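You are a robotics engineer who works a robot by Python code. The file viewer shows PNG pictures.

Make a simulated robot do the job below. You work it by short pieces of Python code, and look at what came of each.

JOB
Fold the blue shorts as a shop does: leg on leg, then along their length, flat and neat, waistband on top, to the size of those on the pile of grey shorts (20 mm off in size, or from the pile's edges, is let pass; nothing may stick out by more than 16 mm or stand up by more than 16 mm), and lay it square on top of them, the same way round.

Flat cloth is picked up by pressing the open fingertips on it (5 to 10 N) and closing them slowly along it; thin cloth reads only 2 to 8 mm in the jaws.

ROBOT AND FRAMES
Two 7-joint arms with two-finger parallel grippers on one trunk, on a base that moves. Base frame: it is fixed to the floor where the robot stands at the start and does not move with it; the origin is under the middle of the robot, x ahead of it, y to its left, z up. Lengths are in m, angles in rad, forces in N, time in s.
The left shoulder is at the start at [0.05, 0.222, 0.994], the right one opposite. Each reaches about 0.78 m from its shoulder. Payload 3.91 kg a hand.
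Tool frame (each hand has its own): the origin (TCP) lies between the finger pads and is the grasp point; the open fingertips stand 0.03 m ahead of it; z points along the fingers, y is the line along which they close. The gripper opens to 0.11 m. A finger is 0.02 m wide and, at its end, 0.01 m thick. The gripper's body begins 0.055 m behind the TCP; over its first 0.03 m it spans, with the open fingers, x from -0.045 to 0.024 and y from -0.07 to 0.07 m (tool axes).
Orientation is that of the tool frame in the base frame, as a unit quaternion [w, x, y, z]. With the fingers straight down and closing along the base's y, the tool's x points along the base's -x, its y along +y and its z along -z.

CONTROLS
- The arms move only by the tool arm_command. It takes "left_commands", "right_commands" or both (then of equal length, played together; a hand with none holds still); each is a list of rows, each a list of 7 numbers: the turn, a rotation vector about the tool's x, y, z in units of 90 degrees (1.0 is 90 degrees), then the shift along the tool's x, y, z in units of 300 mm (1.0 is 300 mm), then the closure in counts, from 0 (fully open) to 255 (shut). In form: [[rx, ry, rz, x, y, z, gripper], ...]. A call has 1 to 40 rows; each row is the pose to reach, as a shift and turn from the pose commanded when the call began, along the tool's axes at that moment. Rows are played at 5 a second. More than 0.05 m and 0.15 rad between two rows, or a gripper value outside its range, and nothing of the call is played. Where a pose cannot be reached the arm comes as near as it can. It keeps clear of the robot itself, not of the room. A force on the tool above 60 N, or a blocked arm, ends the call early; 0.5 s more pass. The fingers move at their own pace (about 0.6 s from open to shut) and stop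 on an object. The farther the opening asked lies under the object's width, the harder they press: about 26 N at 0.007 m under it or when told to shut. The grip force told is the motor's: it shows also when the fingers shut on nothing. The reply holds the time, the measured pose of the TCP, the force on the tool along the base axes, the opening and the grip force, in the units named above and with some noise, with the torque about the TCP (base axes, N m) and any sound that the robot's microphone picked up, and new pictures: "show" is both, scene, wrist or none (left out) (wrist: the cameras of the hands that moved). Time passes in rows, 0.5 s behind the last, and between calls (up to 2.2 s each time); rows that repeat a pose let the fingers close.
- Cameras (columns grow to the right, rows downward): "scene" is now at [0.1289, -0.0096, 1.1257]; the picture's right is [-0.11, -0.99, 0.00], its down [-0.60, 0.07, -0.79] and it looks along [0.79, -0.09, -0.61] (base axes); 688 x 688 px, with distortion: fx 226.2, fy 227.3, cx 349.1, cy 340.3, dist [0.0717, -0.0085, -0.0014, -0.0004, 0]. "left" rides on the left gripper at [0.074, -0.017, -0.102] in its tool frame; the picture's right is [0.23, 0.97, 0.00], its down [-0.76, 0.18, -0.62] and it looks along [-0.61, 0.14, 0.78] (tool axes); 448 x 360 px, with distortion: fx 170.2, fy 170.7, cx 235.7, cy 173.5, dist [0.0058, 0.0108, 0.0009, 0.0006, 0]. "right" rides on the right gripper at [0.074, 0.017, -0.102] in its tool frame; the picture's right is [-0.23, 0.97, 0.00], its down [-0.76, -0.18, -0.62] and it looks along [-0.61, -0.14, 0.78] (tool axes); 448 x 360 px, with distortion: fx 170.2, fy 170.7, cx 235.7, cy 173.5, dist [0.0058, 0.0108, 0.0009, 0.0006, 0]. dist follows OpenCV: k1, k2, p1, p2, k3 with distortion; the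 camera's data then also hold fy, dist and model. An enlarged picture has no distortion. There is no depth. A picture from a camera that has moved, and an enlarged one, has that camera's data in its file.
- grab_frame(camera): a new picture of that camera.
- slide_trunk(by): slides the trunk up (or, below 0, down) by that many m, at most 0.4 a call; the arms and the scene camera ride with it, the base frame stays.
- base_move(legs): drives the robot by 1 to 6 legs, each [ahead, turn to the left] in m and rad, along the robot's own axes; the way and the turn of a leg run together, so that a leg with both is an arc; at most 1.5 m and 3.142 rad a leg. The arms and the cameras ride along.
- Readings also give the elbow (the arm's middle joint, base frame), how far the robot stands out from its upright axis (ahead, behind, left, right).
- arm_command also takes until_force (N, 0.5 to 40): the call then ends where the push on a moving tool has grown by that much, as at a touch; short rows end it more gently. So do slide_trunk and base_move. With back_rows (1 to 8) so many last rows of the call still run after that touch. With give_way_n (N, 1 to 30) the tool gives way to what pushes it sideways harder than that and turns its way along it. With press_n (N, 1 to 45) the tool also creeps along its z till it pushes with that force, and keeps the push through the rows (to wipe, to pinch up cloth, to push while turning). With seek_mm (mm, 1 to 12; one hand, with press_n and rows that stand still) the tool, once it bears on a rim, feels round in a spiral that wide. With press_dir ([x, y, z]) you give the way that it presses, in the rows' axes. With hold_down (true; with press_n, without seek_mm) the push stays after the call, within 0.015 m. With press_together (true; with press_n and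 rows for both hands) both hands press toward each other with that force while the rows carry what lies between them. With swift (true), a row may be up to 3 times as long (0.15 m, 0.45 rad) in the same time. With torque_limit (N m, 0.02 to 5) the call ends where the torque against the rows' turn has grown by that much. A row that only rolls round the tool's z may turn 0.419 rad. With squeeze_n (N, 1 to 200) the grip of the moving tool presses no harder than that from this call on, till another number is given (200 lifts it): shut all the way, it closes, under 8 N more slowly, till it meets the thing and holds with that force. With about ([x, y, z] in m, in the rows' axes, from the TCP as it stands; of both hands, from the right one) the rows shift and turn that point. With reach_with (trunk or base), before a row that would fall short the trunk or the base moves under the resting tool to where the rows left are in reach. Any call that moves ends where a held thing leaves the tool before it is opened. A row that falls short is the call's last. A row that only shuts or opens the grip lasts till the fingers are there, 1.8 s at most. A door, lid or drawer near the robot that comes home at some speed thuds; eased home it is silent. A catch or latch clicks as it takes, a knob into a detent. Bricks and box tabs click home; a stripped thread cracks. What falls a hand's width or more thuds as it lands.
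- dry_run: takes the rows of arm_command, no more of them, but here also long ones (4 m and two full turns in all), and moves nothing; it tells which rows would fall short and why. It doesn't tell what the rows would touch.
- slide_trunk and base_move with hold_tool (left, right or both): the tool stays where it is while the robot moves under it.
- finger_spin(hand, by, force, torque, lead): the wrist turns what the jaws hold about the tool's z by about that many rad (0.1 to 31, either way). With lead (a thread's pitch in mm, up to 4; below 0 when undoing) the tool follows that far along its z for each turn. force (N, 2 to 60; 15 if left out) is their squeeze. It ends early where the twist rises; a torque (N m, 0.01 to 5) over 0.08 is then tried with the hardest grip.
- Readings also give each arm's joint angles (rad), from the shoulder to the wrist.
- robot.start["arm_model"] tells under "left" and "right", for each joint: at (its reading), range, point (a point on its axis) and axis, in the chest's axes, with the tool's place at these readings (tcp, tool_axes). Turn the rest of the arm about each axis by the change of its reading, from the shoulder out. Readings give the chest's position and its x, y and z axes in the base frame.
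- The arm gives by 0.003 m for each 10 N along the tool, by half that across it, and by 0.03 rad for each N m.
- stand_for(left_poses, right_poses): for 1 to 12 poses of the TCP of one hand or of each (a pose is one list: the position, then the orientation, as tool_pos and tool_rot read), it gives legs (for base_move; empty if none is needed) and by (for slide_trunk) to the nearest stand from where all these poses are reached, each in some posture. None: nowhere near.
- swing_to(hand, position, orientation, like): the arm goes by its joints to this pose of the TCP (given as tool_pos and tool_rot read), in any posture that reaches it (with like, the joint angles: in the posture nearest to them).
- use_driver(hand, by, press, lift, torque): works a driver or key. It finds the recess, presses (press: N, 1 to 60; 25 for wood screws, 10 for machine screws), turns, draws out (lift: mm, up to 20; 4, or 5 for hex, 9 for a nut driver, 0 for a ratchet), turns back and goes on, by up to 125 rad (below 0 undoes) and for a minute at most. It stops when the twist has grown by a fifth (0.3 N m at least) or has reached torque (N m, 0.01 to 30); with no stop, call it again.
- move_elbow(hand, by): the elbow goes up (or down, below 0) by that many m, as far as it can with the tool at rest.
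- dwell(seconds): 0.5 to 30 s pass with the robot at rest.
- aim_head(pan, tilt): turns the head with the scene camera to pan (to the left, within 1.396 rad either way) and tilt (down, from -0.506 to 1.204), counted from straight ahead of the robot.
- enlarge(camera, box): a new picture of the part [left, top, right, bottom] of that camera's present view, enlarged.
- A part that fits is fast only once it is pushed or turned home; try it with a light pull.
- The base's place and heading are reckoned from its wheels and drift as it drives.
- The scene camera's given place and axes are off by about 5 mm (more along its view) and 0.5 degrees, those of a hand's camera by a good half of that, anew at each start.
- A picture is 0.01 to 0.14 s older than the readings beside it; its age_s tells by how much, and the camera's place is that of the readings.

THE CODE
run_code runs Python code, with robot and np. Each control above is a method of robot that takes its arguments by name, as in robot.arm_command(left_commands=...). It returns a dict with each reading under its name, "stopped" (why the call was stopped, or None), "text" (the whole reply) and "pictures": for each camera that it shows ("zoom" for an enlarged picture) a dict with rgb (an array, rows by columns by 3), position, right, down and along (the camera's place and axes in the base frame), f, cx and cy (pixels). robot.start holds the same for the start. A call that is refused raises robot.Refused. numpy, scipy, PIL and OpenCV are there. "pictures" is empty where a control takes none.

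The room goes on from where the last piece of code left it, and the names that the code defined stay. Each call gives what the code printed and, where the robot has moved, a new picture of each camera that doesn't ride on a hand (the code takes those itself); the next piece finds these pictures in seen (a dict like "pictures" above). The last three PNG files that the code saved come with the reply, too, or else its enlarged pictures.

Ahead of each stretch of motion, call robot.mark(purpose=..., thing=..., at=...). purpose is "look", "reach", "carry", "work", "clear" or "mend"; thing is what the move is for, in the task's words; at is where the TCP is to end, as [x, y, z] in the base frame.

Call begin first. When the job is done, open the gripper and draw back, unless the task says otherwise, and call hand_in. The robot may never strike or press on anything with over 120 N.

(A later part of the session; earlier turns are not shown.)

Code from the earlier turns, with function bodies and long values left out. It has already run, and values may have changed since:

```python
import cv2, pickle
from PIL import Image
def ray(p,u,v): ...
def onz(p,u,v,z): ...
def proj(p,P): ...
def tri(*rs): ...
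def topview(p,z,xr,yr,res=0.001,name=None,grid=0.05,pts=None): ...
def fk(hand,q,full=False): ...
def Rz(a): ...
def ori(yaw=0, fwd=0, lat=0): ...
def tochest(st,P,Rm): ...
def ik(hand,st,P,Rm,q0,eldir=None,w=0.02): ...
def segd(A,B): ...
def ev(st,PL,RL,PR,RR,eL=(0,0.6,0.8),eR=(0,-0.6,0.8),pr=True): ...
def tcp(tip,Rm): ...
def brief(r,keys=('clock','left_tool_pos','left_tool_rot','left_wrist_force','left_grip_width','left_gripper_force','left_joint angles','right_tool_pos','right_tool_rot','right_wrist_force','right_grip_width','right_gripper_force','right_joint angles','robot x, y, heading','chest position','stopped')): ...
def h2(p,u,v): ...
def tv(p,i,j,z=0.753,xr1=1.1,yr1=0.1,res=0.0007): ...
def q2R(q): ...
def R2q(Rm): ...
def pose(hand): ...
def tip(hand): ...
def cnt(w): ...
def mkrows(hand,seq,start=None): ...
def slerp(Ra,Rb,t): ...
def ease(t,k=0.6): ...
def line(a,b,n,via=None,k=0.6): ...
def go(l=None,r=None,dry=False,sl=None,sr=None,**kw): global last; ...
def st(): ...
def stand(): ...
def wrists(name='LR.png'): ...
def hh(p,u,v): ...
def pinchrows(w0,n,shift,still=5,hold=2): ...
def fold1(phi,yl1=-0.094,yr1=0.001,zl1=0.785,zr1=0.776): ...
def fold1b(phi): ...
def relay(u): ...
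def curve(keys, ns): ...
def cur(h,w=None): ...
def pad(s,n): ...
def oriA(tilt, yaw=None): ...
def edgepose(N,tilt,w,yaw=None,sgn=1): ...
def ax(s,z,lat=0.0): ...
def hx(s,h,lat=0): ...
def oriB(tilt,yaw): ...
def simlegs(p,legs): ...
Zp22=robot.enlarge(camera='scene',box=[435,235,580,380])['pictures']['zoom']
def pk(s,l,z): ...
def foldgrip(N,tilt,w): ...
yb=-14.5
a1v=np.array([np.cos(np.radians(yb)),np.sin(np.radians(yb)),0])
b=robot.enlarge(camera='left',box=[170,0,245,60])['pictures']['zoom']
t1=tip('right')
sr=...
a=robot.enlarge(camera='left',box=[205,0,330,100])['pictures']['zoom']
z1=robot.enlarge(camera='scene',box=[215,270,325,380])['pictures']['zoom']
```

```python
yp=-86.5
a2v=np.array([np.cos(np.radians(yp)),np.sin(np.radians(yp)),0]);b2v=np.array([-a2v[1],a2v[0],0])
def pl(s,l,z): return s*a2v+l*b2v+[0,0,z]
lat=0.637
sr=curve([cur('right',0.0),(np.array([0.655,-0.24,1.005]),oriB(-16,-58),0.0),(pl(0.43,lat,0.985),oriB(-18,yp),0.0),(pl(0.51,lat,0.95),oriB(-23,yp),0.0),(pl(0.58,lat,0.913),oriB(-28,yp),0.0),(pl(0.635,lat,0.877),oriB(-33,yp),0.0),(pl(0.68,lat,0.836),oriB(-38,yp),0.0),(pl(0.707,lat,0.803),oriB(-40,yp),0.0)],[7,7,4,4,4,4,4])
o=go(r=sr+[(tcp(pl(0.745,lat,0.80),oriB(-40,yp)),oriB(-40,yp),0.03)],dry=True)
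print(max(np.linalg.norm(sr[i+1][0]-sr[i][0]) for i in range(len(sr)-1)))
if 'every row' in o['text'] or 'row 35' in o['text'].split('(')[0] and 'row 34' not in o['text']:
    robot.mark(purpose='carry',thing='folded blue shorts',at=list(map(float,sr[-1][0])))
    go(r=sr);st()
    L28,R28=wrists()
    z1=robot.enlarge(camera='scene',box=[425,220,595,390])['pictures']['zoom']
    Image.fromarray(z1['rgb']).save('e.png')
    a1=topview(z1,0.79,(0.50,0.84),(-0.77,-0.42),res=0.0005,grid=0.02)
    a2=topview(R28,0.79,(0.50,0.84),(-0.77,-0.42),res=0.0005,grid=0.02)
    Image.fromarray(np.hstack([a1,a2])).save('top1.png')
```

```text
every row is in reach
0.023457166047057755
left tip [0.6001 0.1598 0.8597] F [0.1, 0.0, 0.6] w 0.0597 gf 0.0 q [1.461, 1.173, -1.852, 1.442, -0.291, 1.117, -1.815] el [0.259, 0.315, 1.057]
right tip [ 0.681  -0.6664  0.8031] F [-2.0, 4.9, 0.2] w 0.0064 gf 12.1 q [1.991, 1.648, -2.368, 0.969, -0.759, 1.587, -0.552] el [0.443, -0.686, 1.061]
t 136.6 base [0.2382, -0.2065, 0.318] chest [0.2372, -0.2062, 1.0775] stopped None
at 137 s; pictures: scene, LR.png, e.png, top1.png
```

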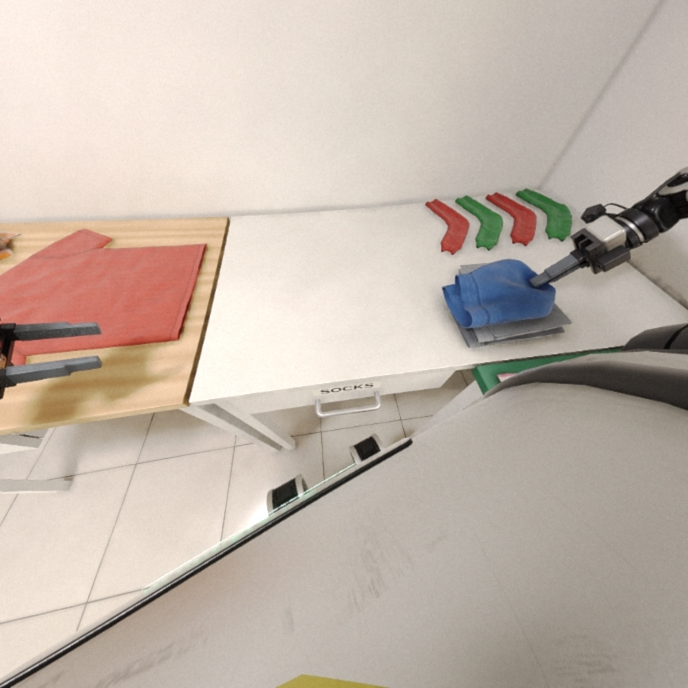

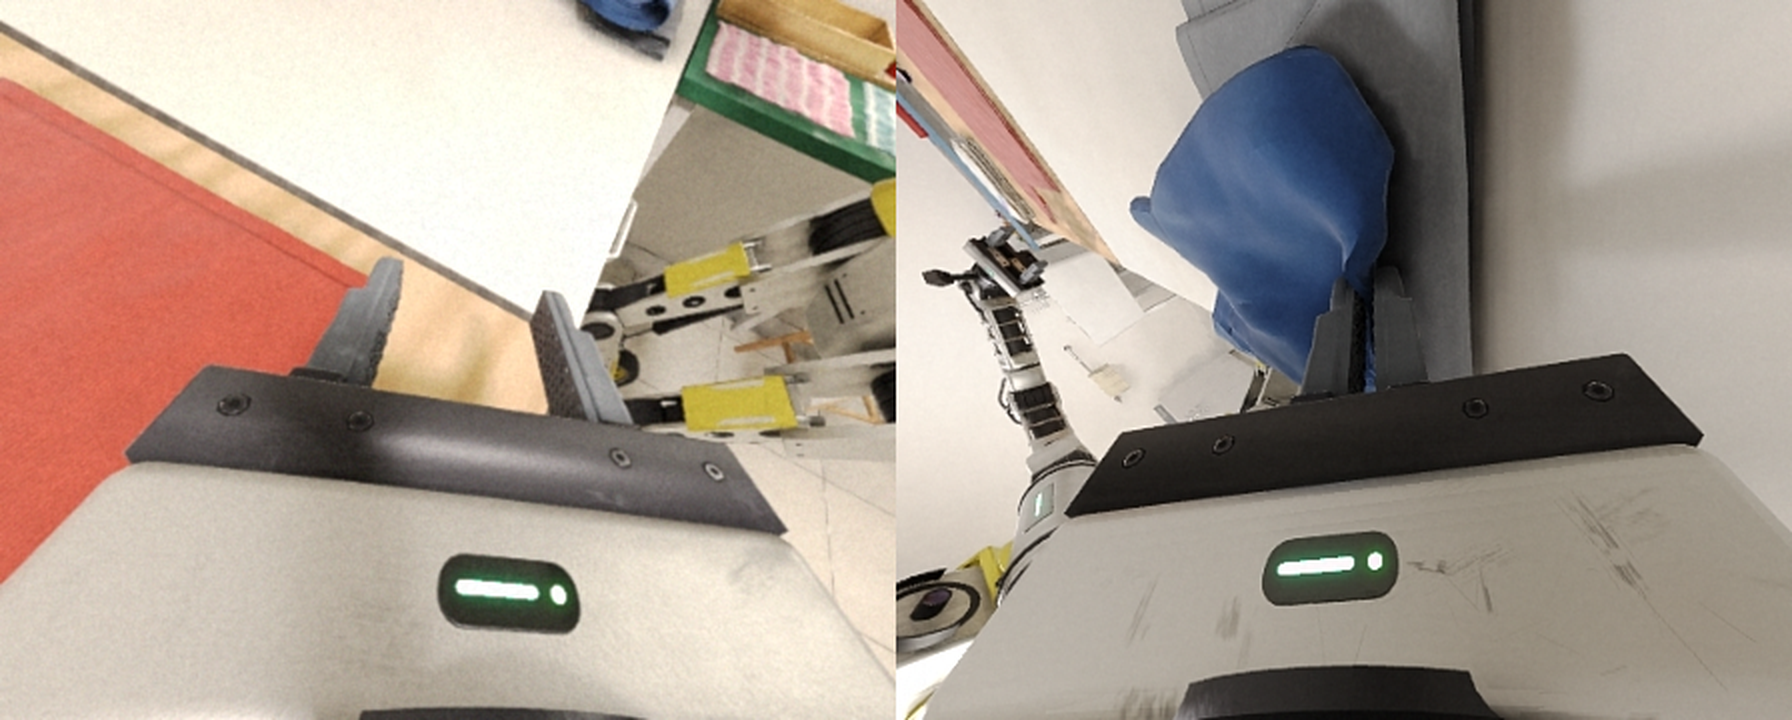

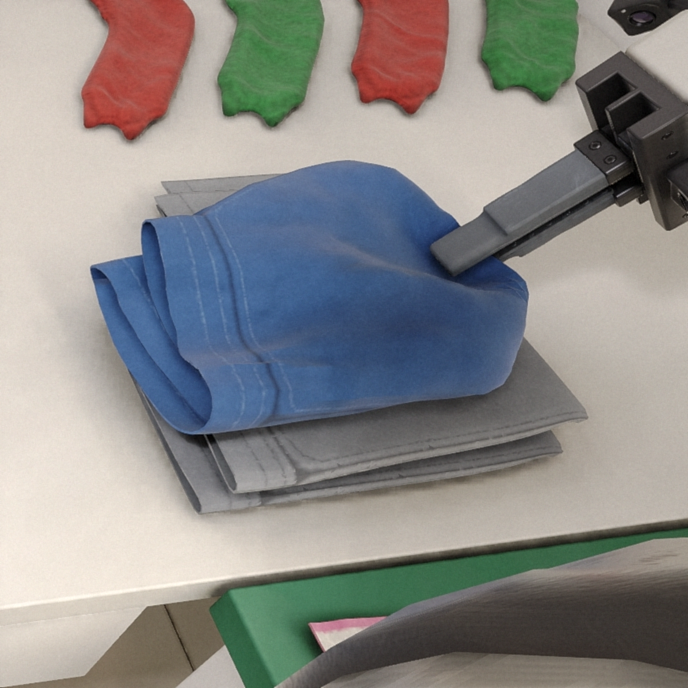

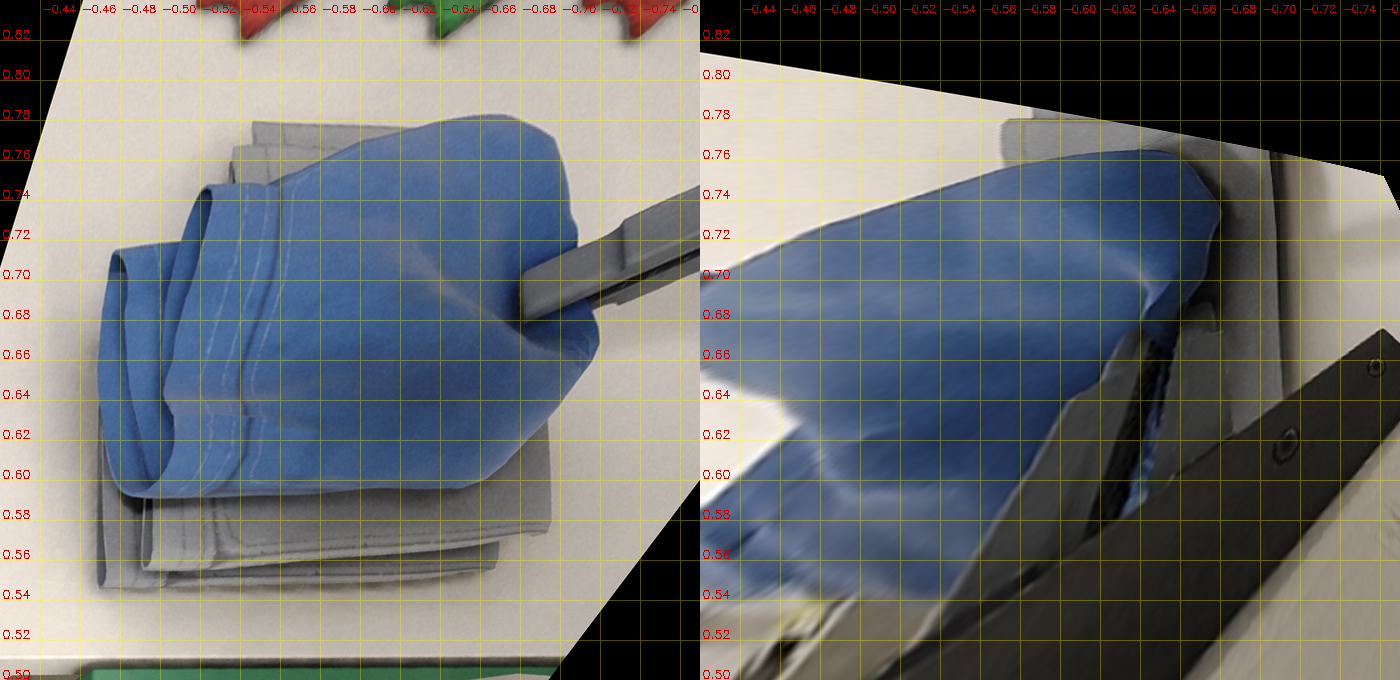

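```python
up=curve([cur('right',0.0),(pl(0.67,lat,0.86),oriB(-34,yp),0.0),(pl(0.58,lat,0.965),oriB(-24,yp),0.0),(pl(0.46,lat,1.01),oriB(-18,yp),0.0),(pl(0.22,lat+0.01,1.01),oriB(-18,yp),0.0),(pl(0.10,lat+0.015,0.995),oriB(-22,yp),0.0)],[3,5,4,7,6])
o=go(r=up,dry=True)
if 'every row' in o['text']:
    robot.mark(purpose='mend',thing='folded blue shorts',at=list(map(float,up[-1][0])))
    go(r=up);st()
    L29,R29=wrists()
    z1=robot.enlarge(camera='scene',box=[150,150,370,370])['pictures']['zoom']
    Image.fromarray(z1['rgb']).save('e.png')
    Zp29=robot.enlarge(camera='scene',box=[435,235,580,380])['pictures']['zoom']
    Image.fromarray(np.hstack([Zp22['rgb'],Zp29['rgb']])).save('c.png')
```

```text
every row is in reach
left tip [0.6002 0.1597 0.8598] F [0.6, -0.9, -0.2] w 0.0597 gf 0.0 q [1.463, 1.173, -1.852, 1.442, -0.291, 1.117, -1.815] el [0.259, 0.315, 1.057]
right tip [ 0.6573 -0.0607  0.9959] F [-0.8, 0.1, -2.4] w 0.0061 gf 11.6 q [1.948, 0.449, -1.648, 1.674, -1.185, 1.246, 1.466] el [0.633, -0.429, 1.178]
t 142.4 base [0.2382, -0.2064, 0.318] chest [0.2373, -0.2064, 1.0774] stopped None
at 145 s; pictures: scene, LR.png, e.png, c.png
```

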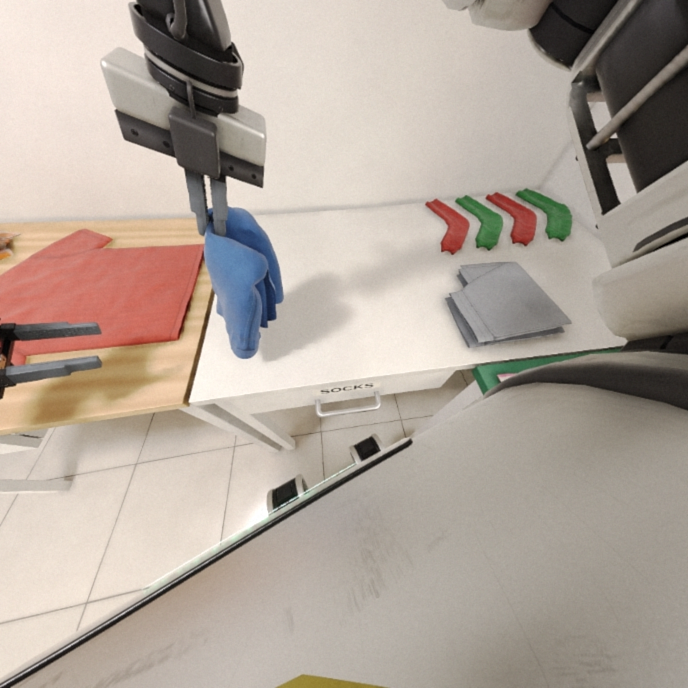

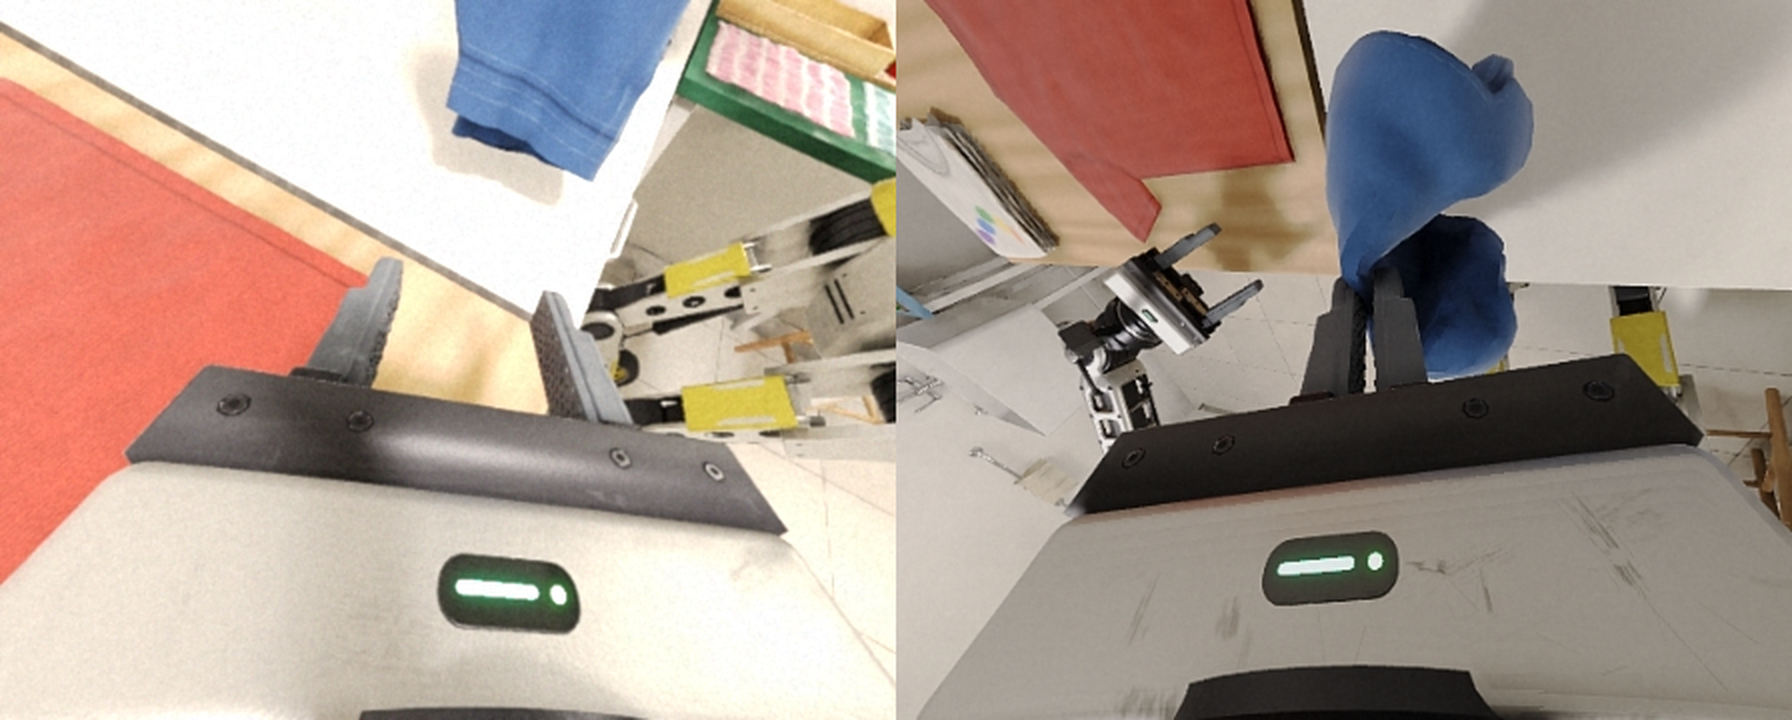

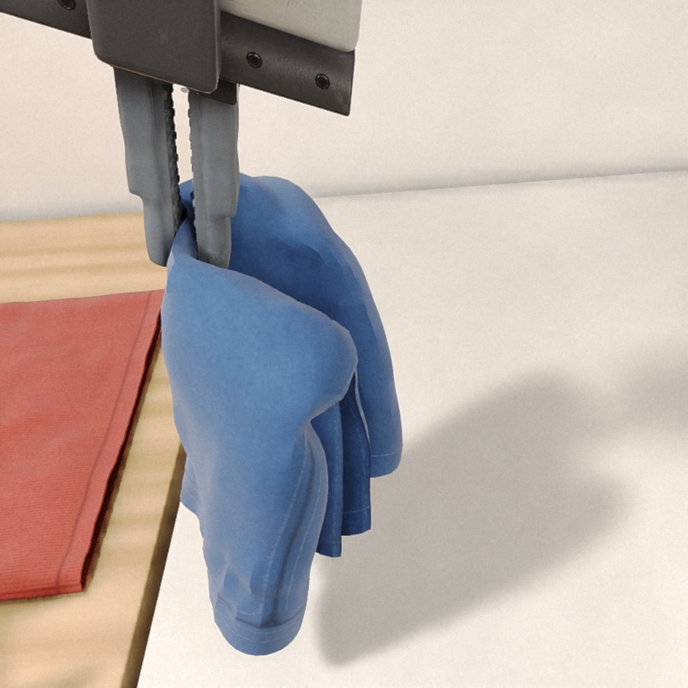

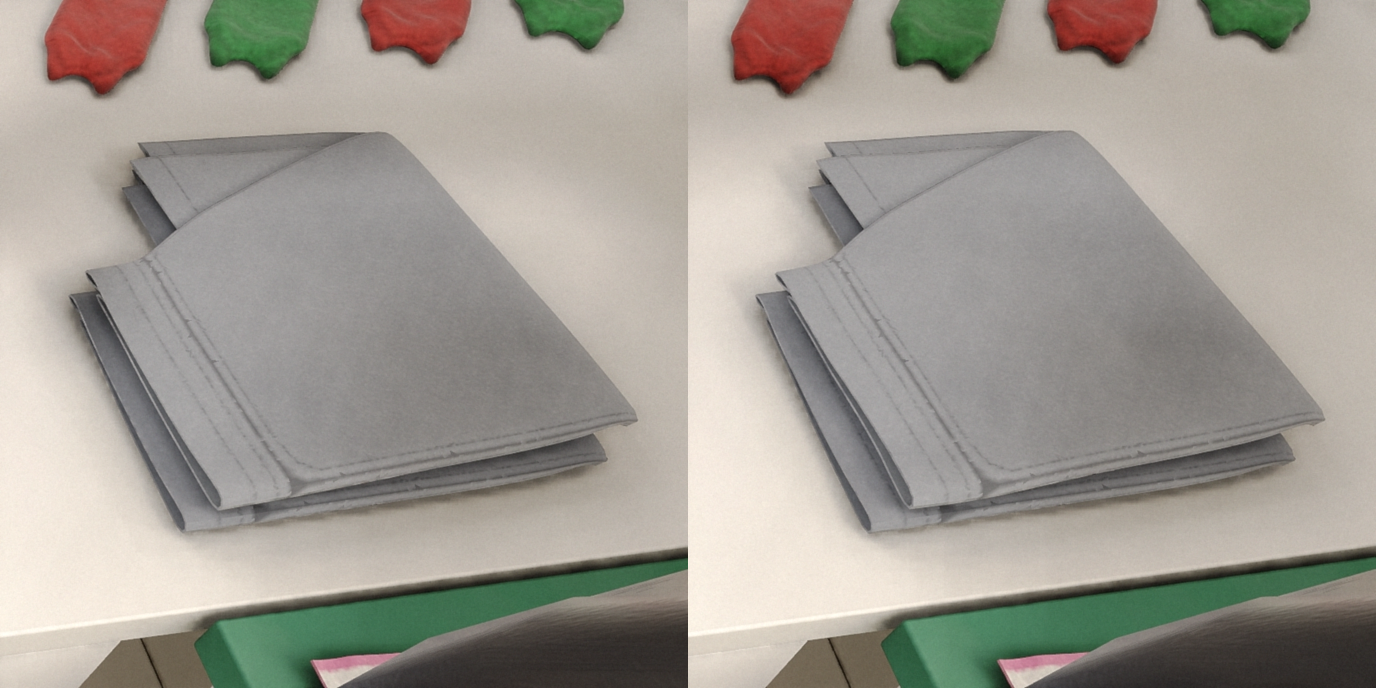

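```python
l2=lat+0.012
dn_=curve([cur('right',0.0),(pl(0.125,l2,0.935),oriB(-26,yp),0.0),(pl(0.17,l2,0.892),oriB(-32,yp),0.0),(pl(0.26,l2,0.865),oriB(-38,yp),0.0),(pl(0.345,l2,0.828),oriB(-43,yp),0.0),(pl(0.42,l2,0.785),oriB(-45,yp),0.0)],[4,3,4,4,5])
o=go(r=dn_,dry=True)
if 'every row' in o['text']:
    robot.mark(purpose='mend',thing='folded blue shorts',at=list(map(float,dn_[-1][0])))
    go(r=dn_);st()
    L30,R30=wrists()
    z1=robot.enlarge(camera='scene',box=[290,220,480,410])['pictures']['zoom']
    Image.fromarray(z1['rgb']).resize((1032,1032),Image.LANCZOS).save('e.png')
```

```text
every row is in reach
left tip [0.6    0.1599 0.8598] F [0.7, -1.8, 0.4] w 0.0597 gf 0.0 q [1.463, 1.175, -1.852, 1.442, -0.291, 1.119, -1.813] el [0.259, 0.315, 1.057]
right tip [ 0.6724 -0.3785  0.7833] F [-0.7, 6.0, -1.6] w 0.0061 gf 11.1 q [1.316, 1.555, -1.792, 1.869, -0.819, 0.834, 0.066] el [0.467, -0.678, 1.067]
t 151.4 base [0.2382, -0.2065, 0.318] chest [0.2373, -0.2063, 1.0771] stopped None
at 152 s; pictures: scene, LR.png, e.png
```

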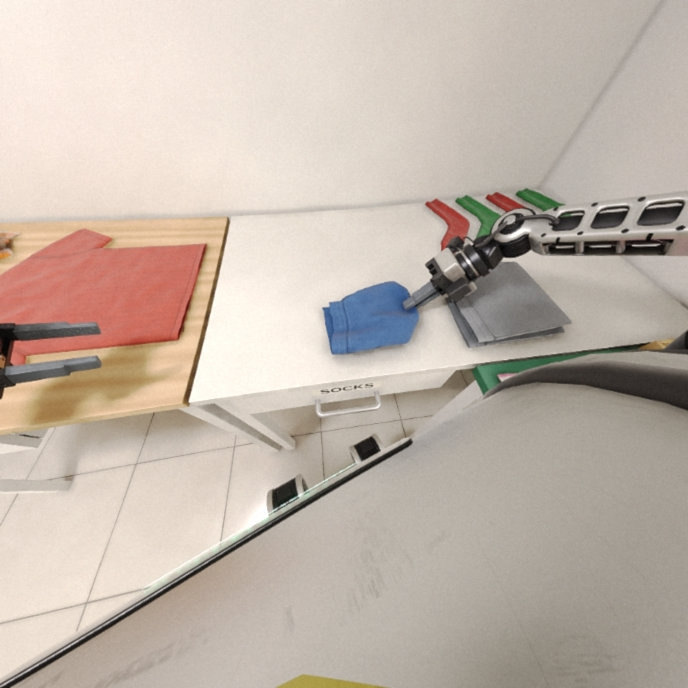

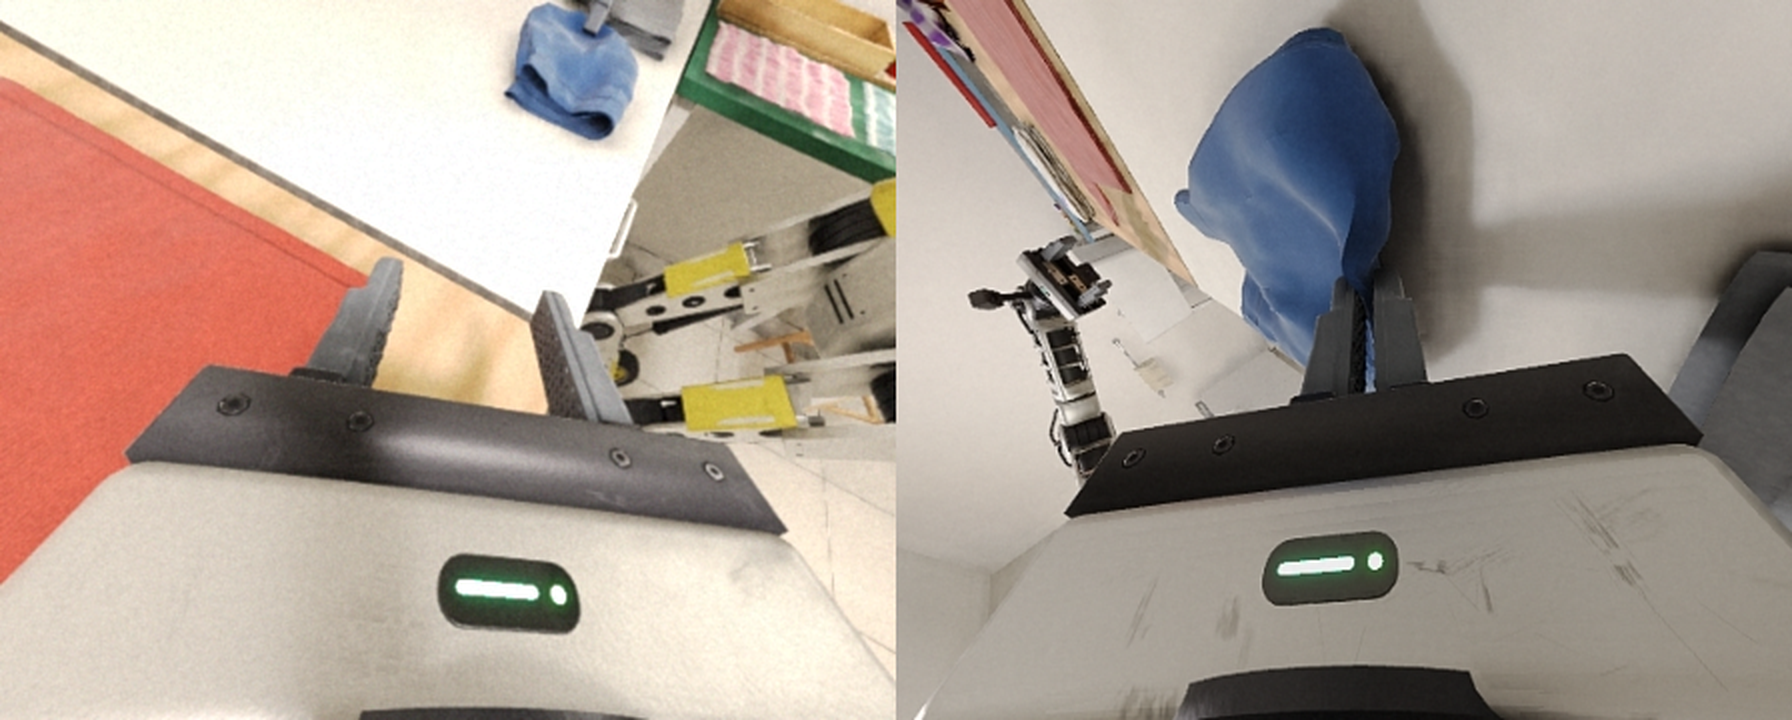

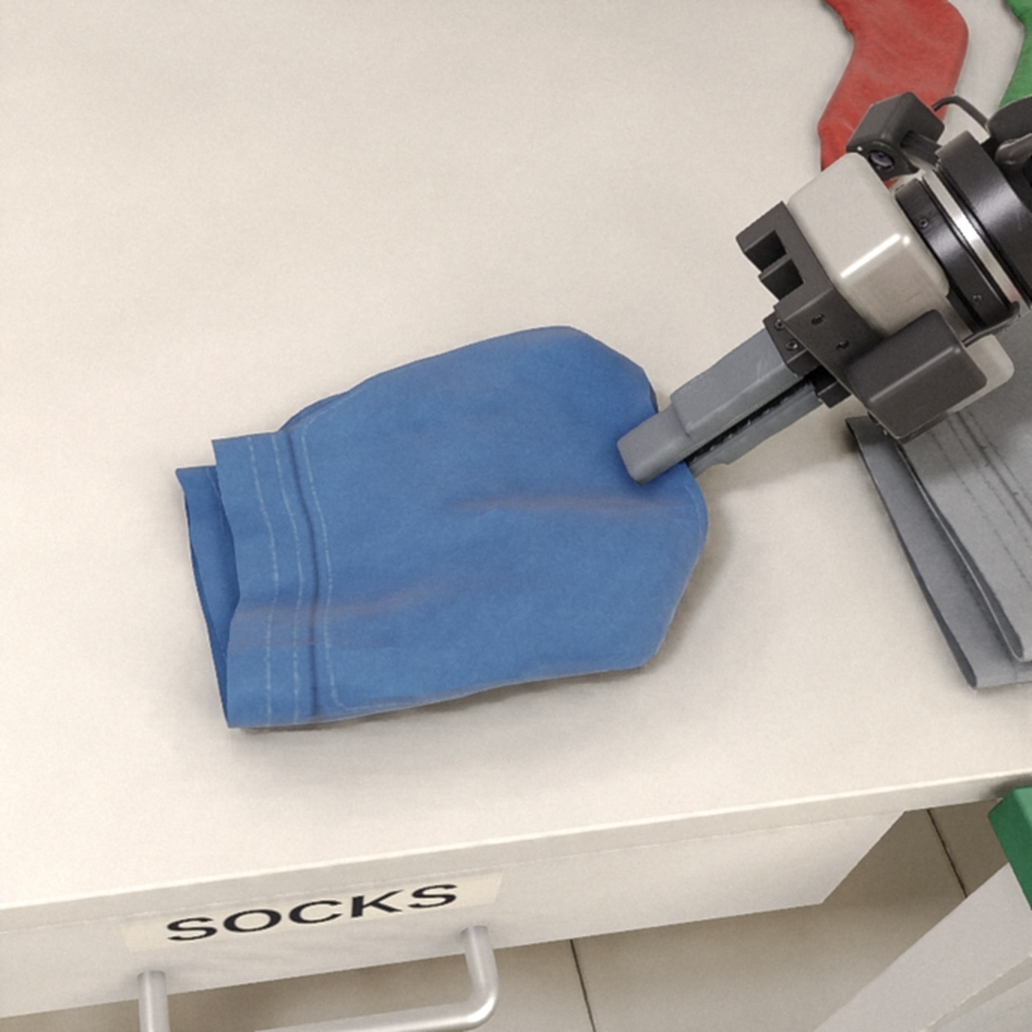

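```python
t1=tip('right');Rc=pose('right')[1]
sr=curve([cur('right',0.008),(t1+[0,0,0.002],Rc,0.03),(t1+0.028*a2v+[0,0,0.03],oriB(-42,yp),0.04),(t1+0.01*a2v+[0,0,0.085],oriB(-25,yp),0.05),(np.array([0.655,-0.20,0.865]),oriB(10,yp),0.06)],[2,3,4,7])
o=go(r=sr,dry=True)
if 'every row' in o['text']:
    robot.mark(purpose='mend',thing='blue shorts, waistband',at=list(map(float,sr[-1][0])))
    go(r=sr);st()
    R31=robot.grab_frame(camera='right')['pictures']['right']
    La31=robot.enlarge(camera='left',box=[235,0,335,80])['pictures']['zoom']
    Image.fromarray(np.hstack([cv2.resize(La31['rgb'],(448,360)),R31['rgb']])).resize((1792,720),Image.LANCZOS).save('LR.png')
    Z31=robot.enlarge(camera='scene',box=[300,250,440,390])['pictures']['zoom']
    Image.fromarray(Z31['rgb']).resize((1032,1032),Image.LANCZOS).save('e.png')
    a1=topview(Z31,0.772,(0.54,0.82),(-0.43,-0.13),res=0.0004,grid=0.02)
    a2=topview(R31,0.772,(0.54,0.82),(-0.43,-0.13),res=0.0004,grid=0.02)
    Image.fromarray(np.hstack([a1,a2])).save('top1.png')
```

```text
every row is in reach
left tip [0.6    0.16   0.8597] F [0.7, -1.6, 0.3] w 0.0597 gf 0.1 q [1.461, 1.173, -1.852, 1.44, -0.291, 1.119, -1.817] el [0.259, 0.315, 1.058]
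right tip [ 0.6555 -0.2     0.8654] F [-1.3, 1.9, -2.0] w 0.0612 gf 0.1 q [1.676, 0.539, -1.682, 1.848, -1.499, 1.665, 1.56] el [0.647, -0.45, 1.104]
t 155.7 base [0.2382, -0.2065, 0.318] chest [0.2373, -0.2062, 1.0779] stopped None
at 156 s; pictures: scene, LR.png, e.png, top1.png
```

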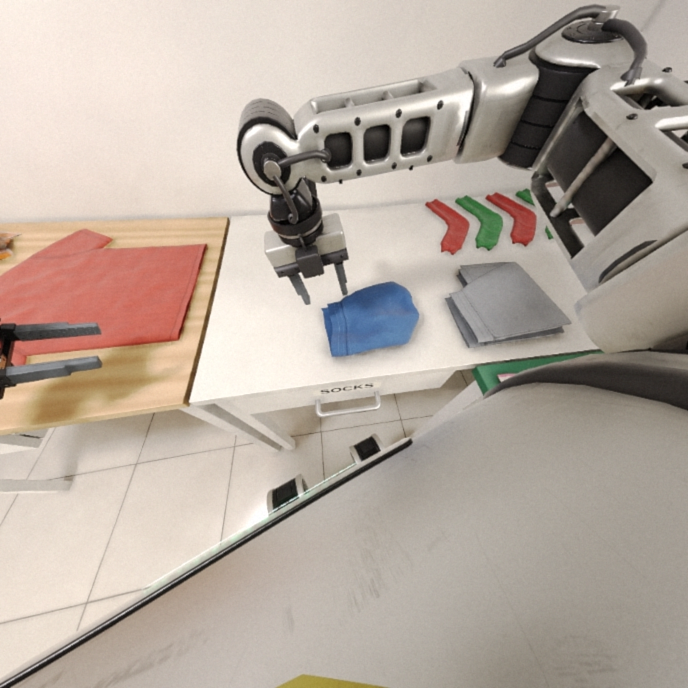

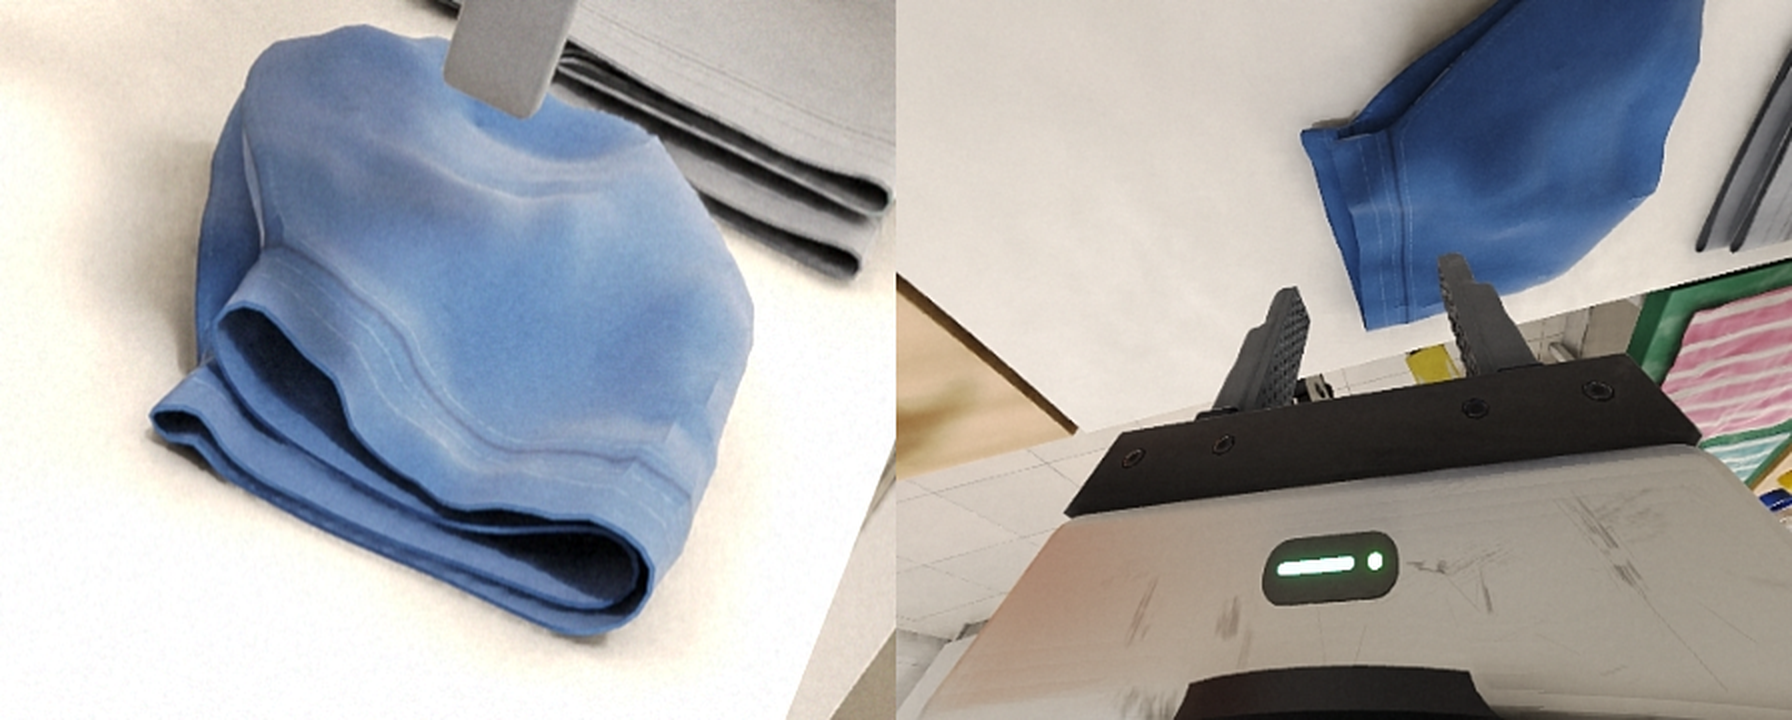

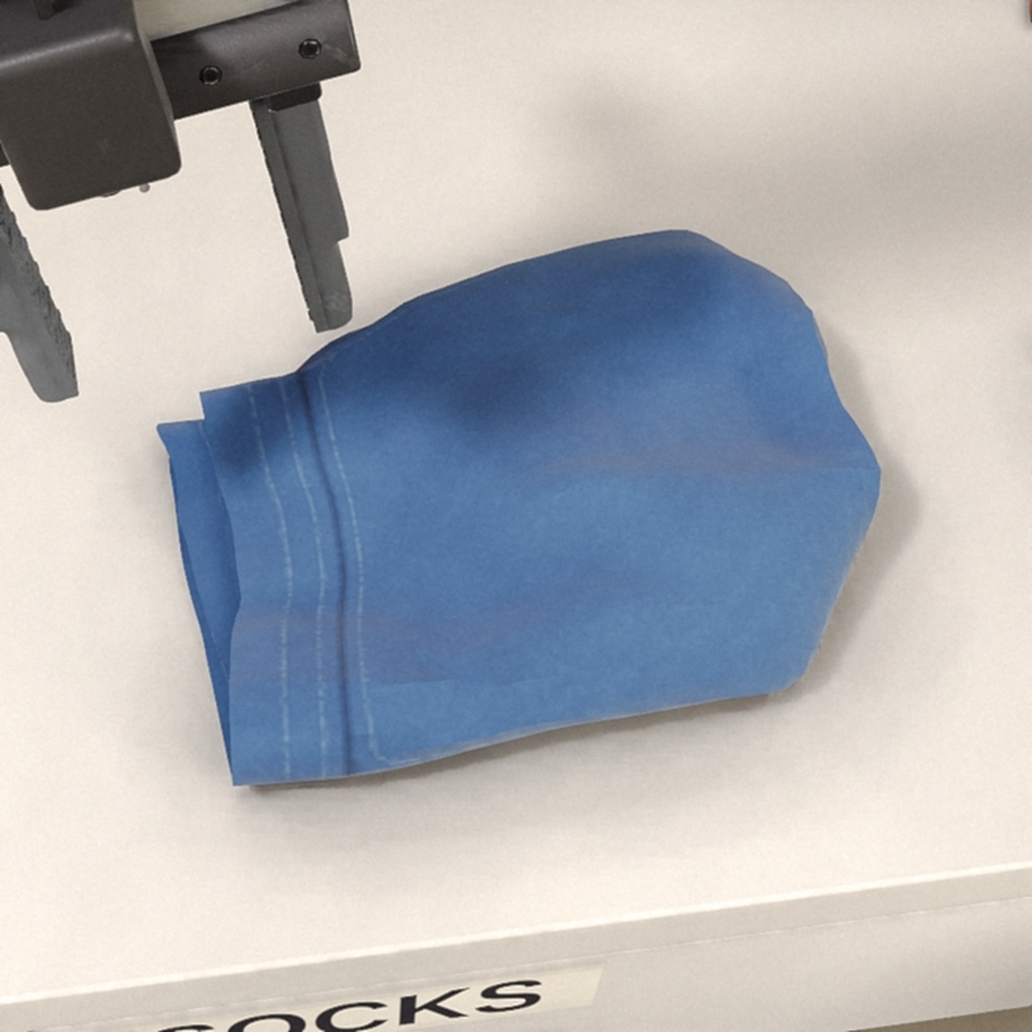

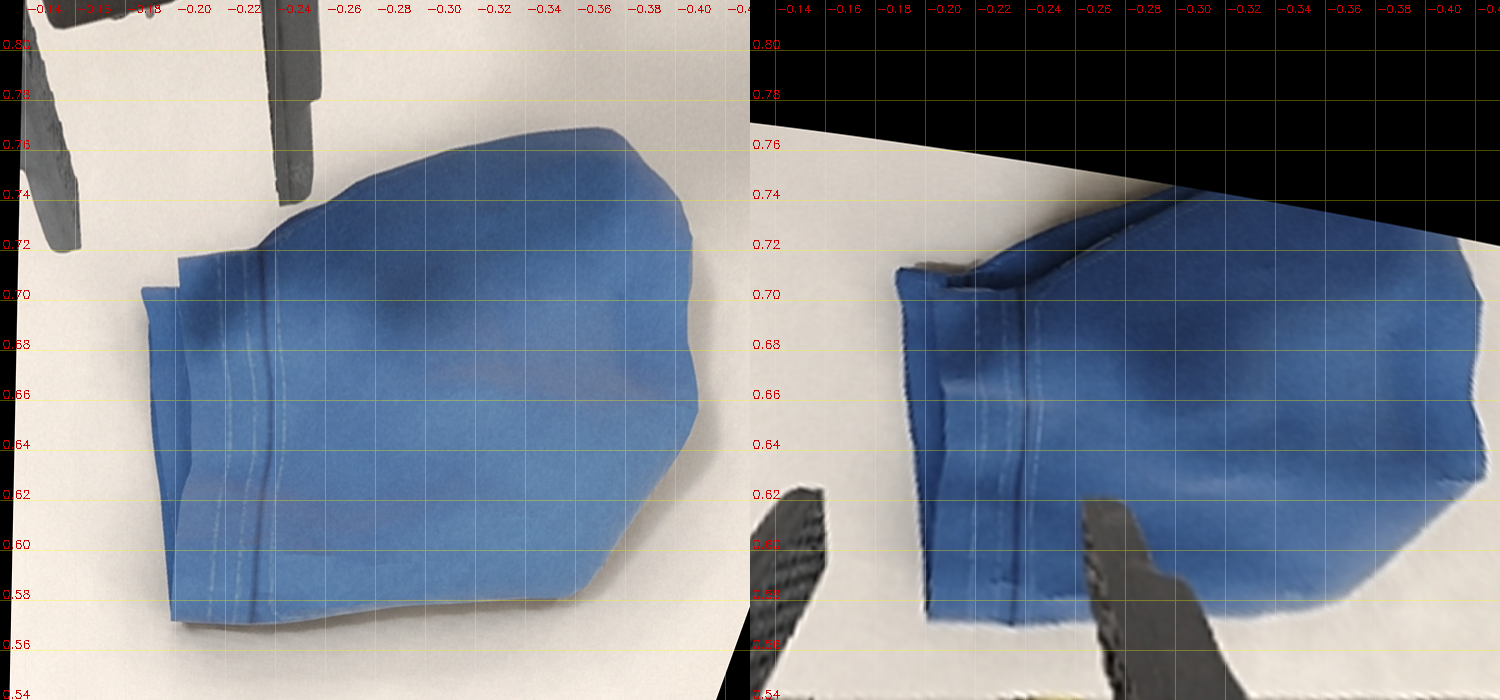

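```python
def bandgrip(N,tilt,w):
    Rm=oriB(tilt,yp);t=np.array(N)-Rm[:,1]*max(w,0.006)/2
    return (tcp(t,Rm),Rm,w)
N=np.array([0.649,-0.2405,0.770])
g0=bandgrip(N,6.5,0.058);print(g0[1][:,1])
robot.mark(purpose='mend',thing='blue shorts, waistband',at=list(map(float,g0[0])))
go(r=line((*pose('right'),0.06),g0,6))
go(r=[g0]*5,sr=(g0[0],g0[1]),press_n=8);st()
Nm=tip('right')+pose('right')[1][:,1]*0.029;print('pressing pad at',Nm)
R32=robot.grab_frame(camera='right')['pictures']['right']
La32=robot.enlarge(camera='left',box=[235,0,335,80])['pictures']['zoom']
Image.fromarray(np.hstack([cv2.resize(La32['rgb'],(448,360)),R32['rgb']])).resize((1792,720),Image.LANCZOS).save('LR.png')
```

```text
[ 0.0607 -0.9917  0.1132]
left tip [0.5999 0.16   0.8598] F [0.8, -1.1, -0.2] w 0.0597 gf 0.0 q [1.459, 1.173, -1.852, 1.44, -0.291, 1.119, -1.817] el [0.259, 0.315, 1.058]
right tip [ 0.6475 -0.2122  0.7641] F [-1.5, 0.6, 7.1] w 0.0583 gf 0.3 q [1.482, 0.597, -1.787, 1.888, -1.73, 1.459, 1.567] el [0.643, -0.467, 1.051]
t 158.7 base [0.2382, -0.2065, 0.318] chest [0.2369, -0.2063, 1.0779] stopped None
pressing pad at [ 0.6493 -0.241   0.7675]
at 159 s; pictures: scene, LR.png
```

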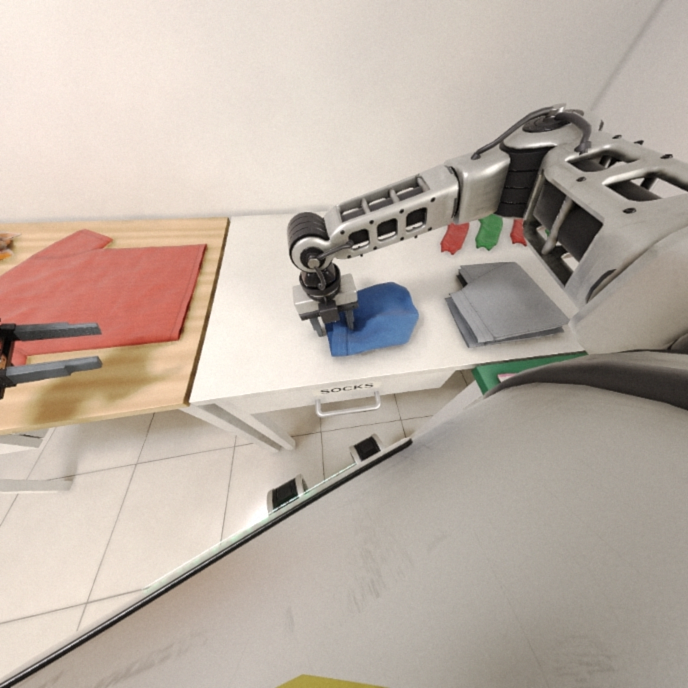

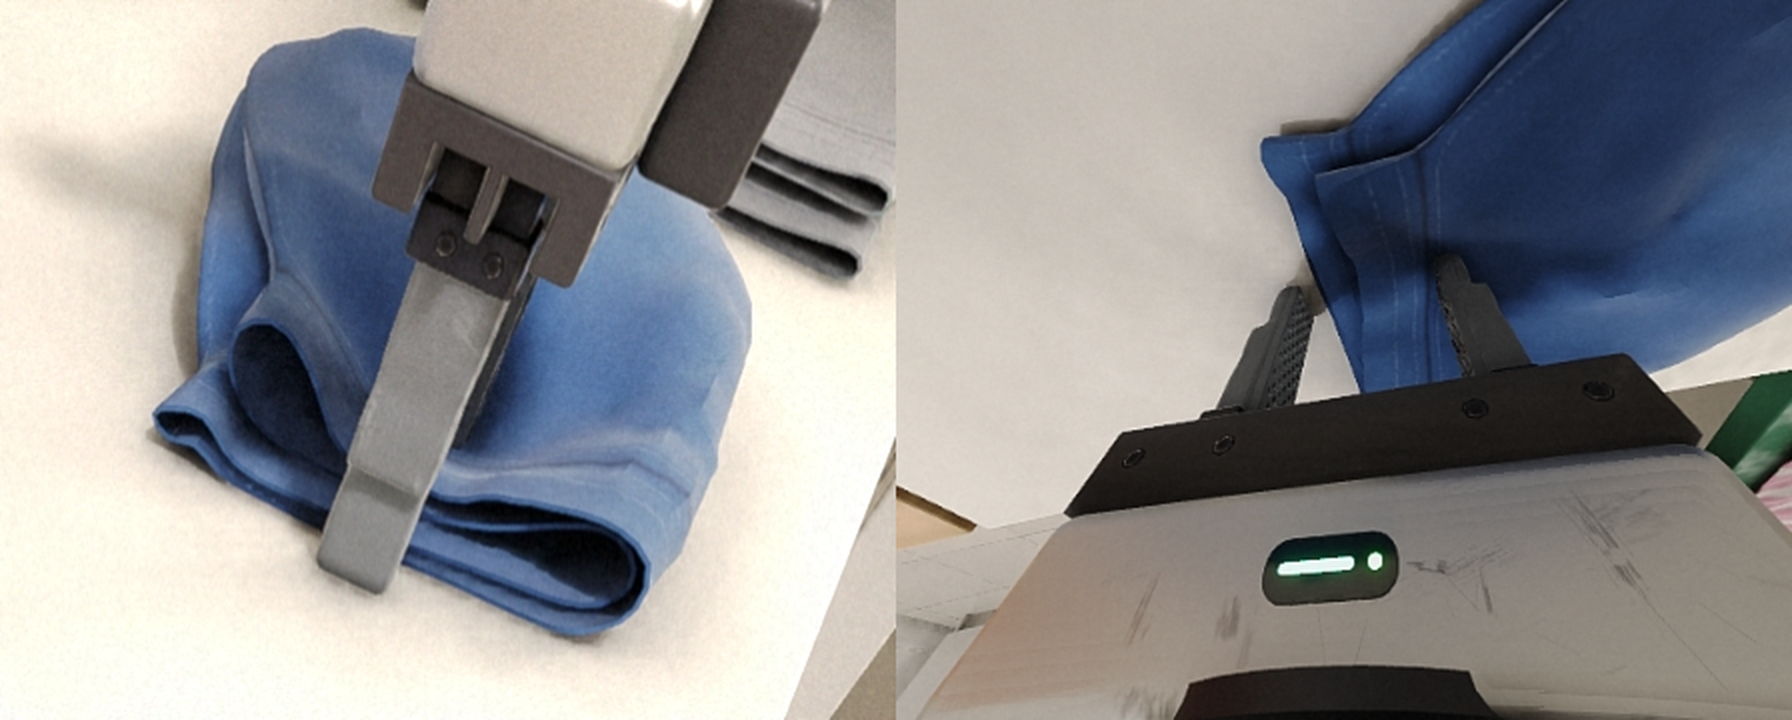

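```python
ws=list(np.linspace(0.058,0.005,11)[1:])+[0,0,0]
Nn=Nm.copy();start=bandgrip(Nn,6.5,0.058)
sq=[bandgrip(Nn,7.8,0.058)]+[bandgrip(Nn,np.interp(w,[0,0.012,0.025,0.035,0.046,0.058],[20,20,13,10.5,9,7.8]),w) for w in ws]
robot.mark(purpose='mend',thing='blue shorts, pinch the waistband',at=list(map(float,sq[-1][0])))
go(r=sq,sr=(start[0],start[1]),press_n=8);st()
R33=robot.enlarge(camera='right',box=[150,40,330,184])['pictures']['zoom']
La33=robot.enlarge(camera='left',box=[235,0,335,80])['pictures']['zoom']
Image.fromarray(np.hstack([cv2.resize(La33['rgb'],(448,360)),cv2.resize(R33['rgb'],(448,360))])).resize((1792,720),Image.LANCZOS).save('LR.png')
z1=robot.enlarge(camera='scene',box=[300,280,390,370])['pictures']['zoom']
Image.fromarray(z1['rgb']).save('e.png')
```

```text
left tip [0.5997 0.1602 0.8599] F [0.7, -1.4, -0.2] w 0.0597 gf 0.2 q [1.459, 1.173, -1.852, 1.44, -0.291, 1.119, -1.817] el [0.259, 0.315, 1.058]
right tip [ 0.6486 -0.2366  0.765 ] F [-3.3, 3.8, 7.8] w 0.0107 gf 23.5 q [1.504, 0.501, -1.848, 1.819, -1.698, 1.632, 1.59] el [0.649, -0.439, 1.055]
t 161.8 base [0.2382, -0.2064, 0.318] chest [0.2367, -0.2061, 1.0779] stopped None
at 162 s; pictures: scene, LR.png, e.png
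```

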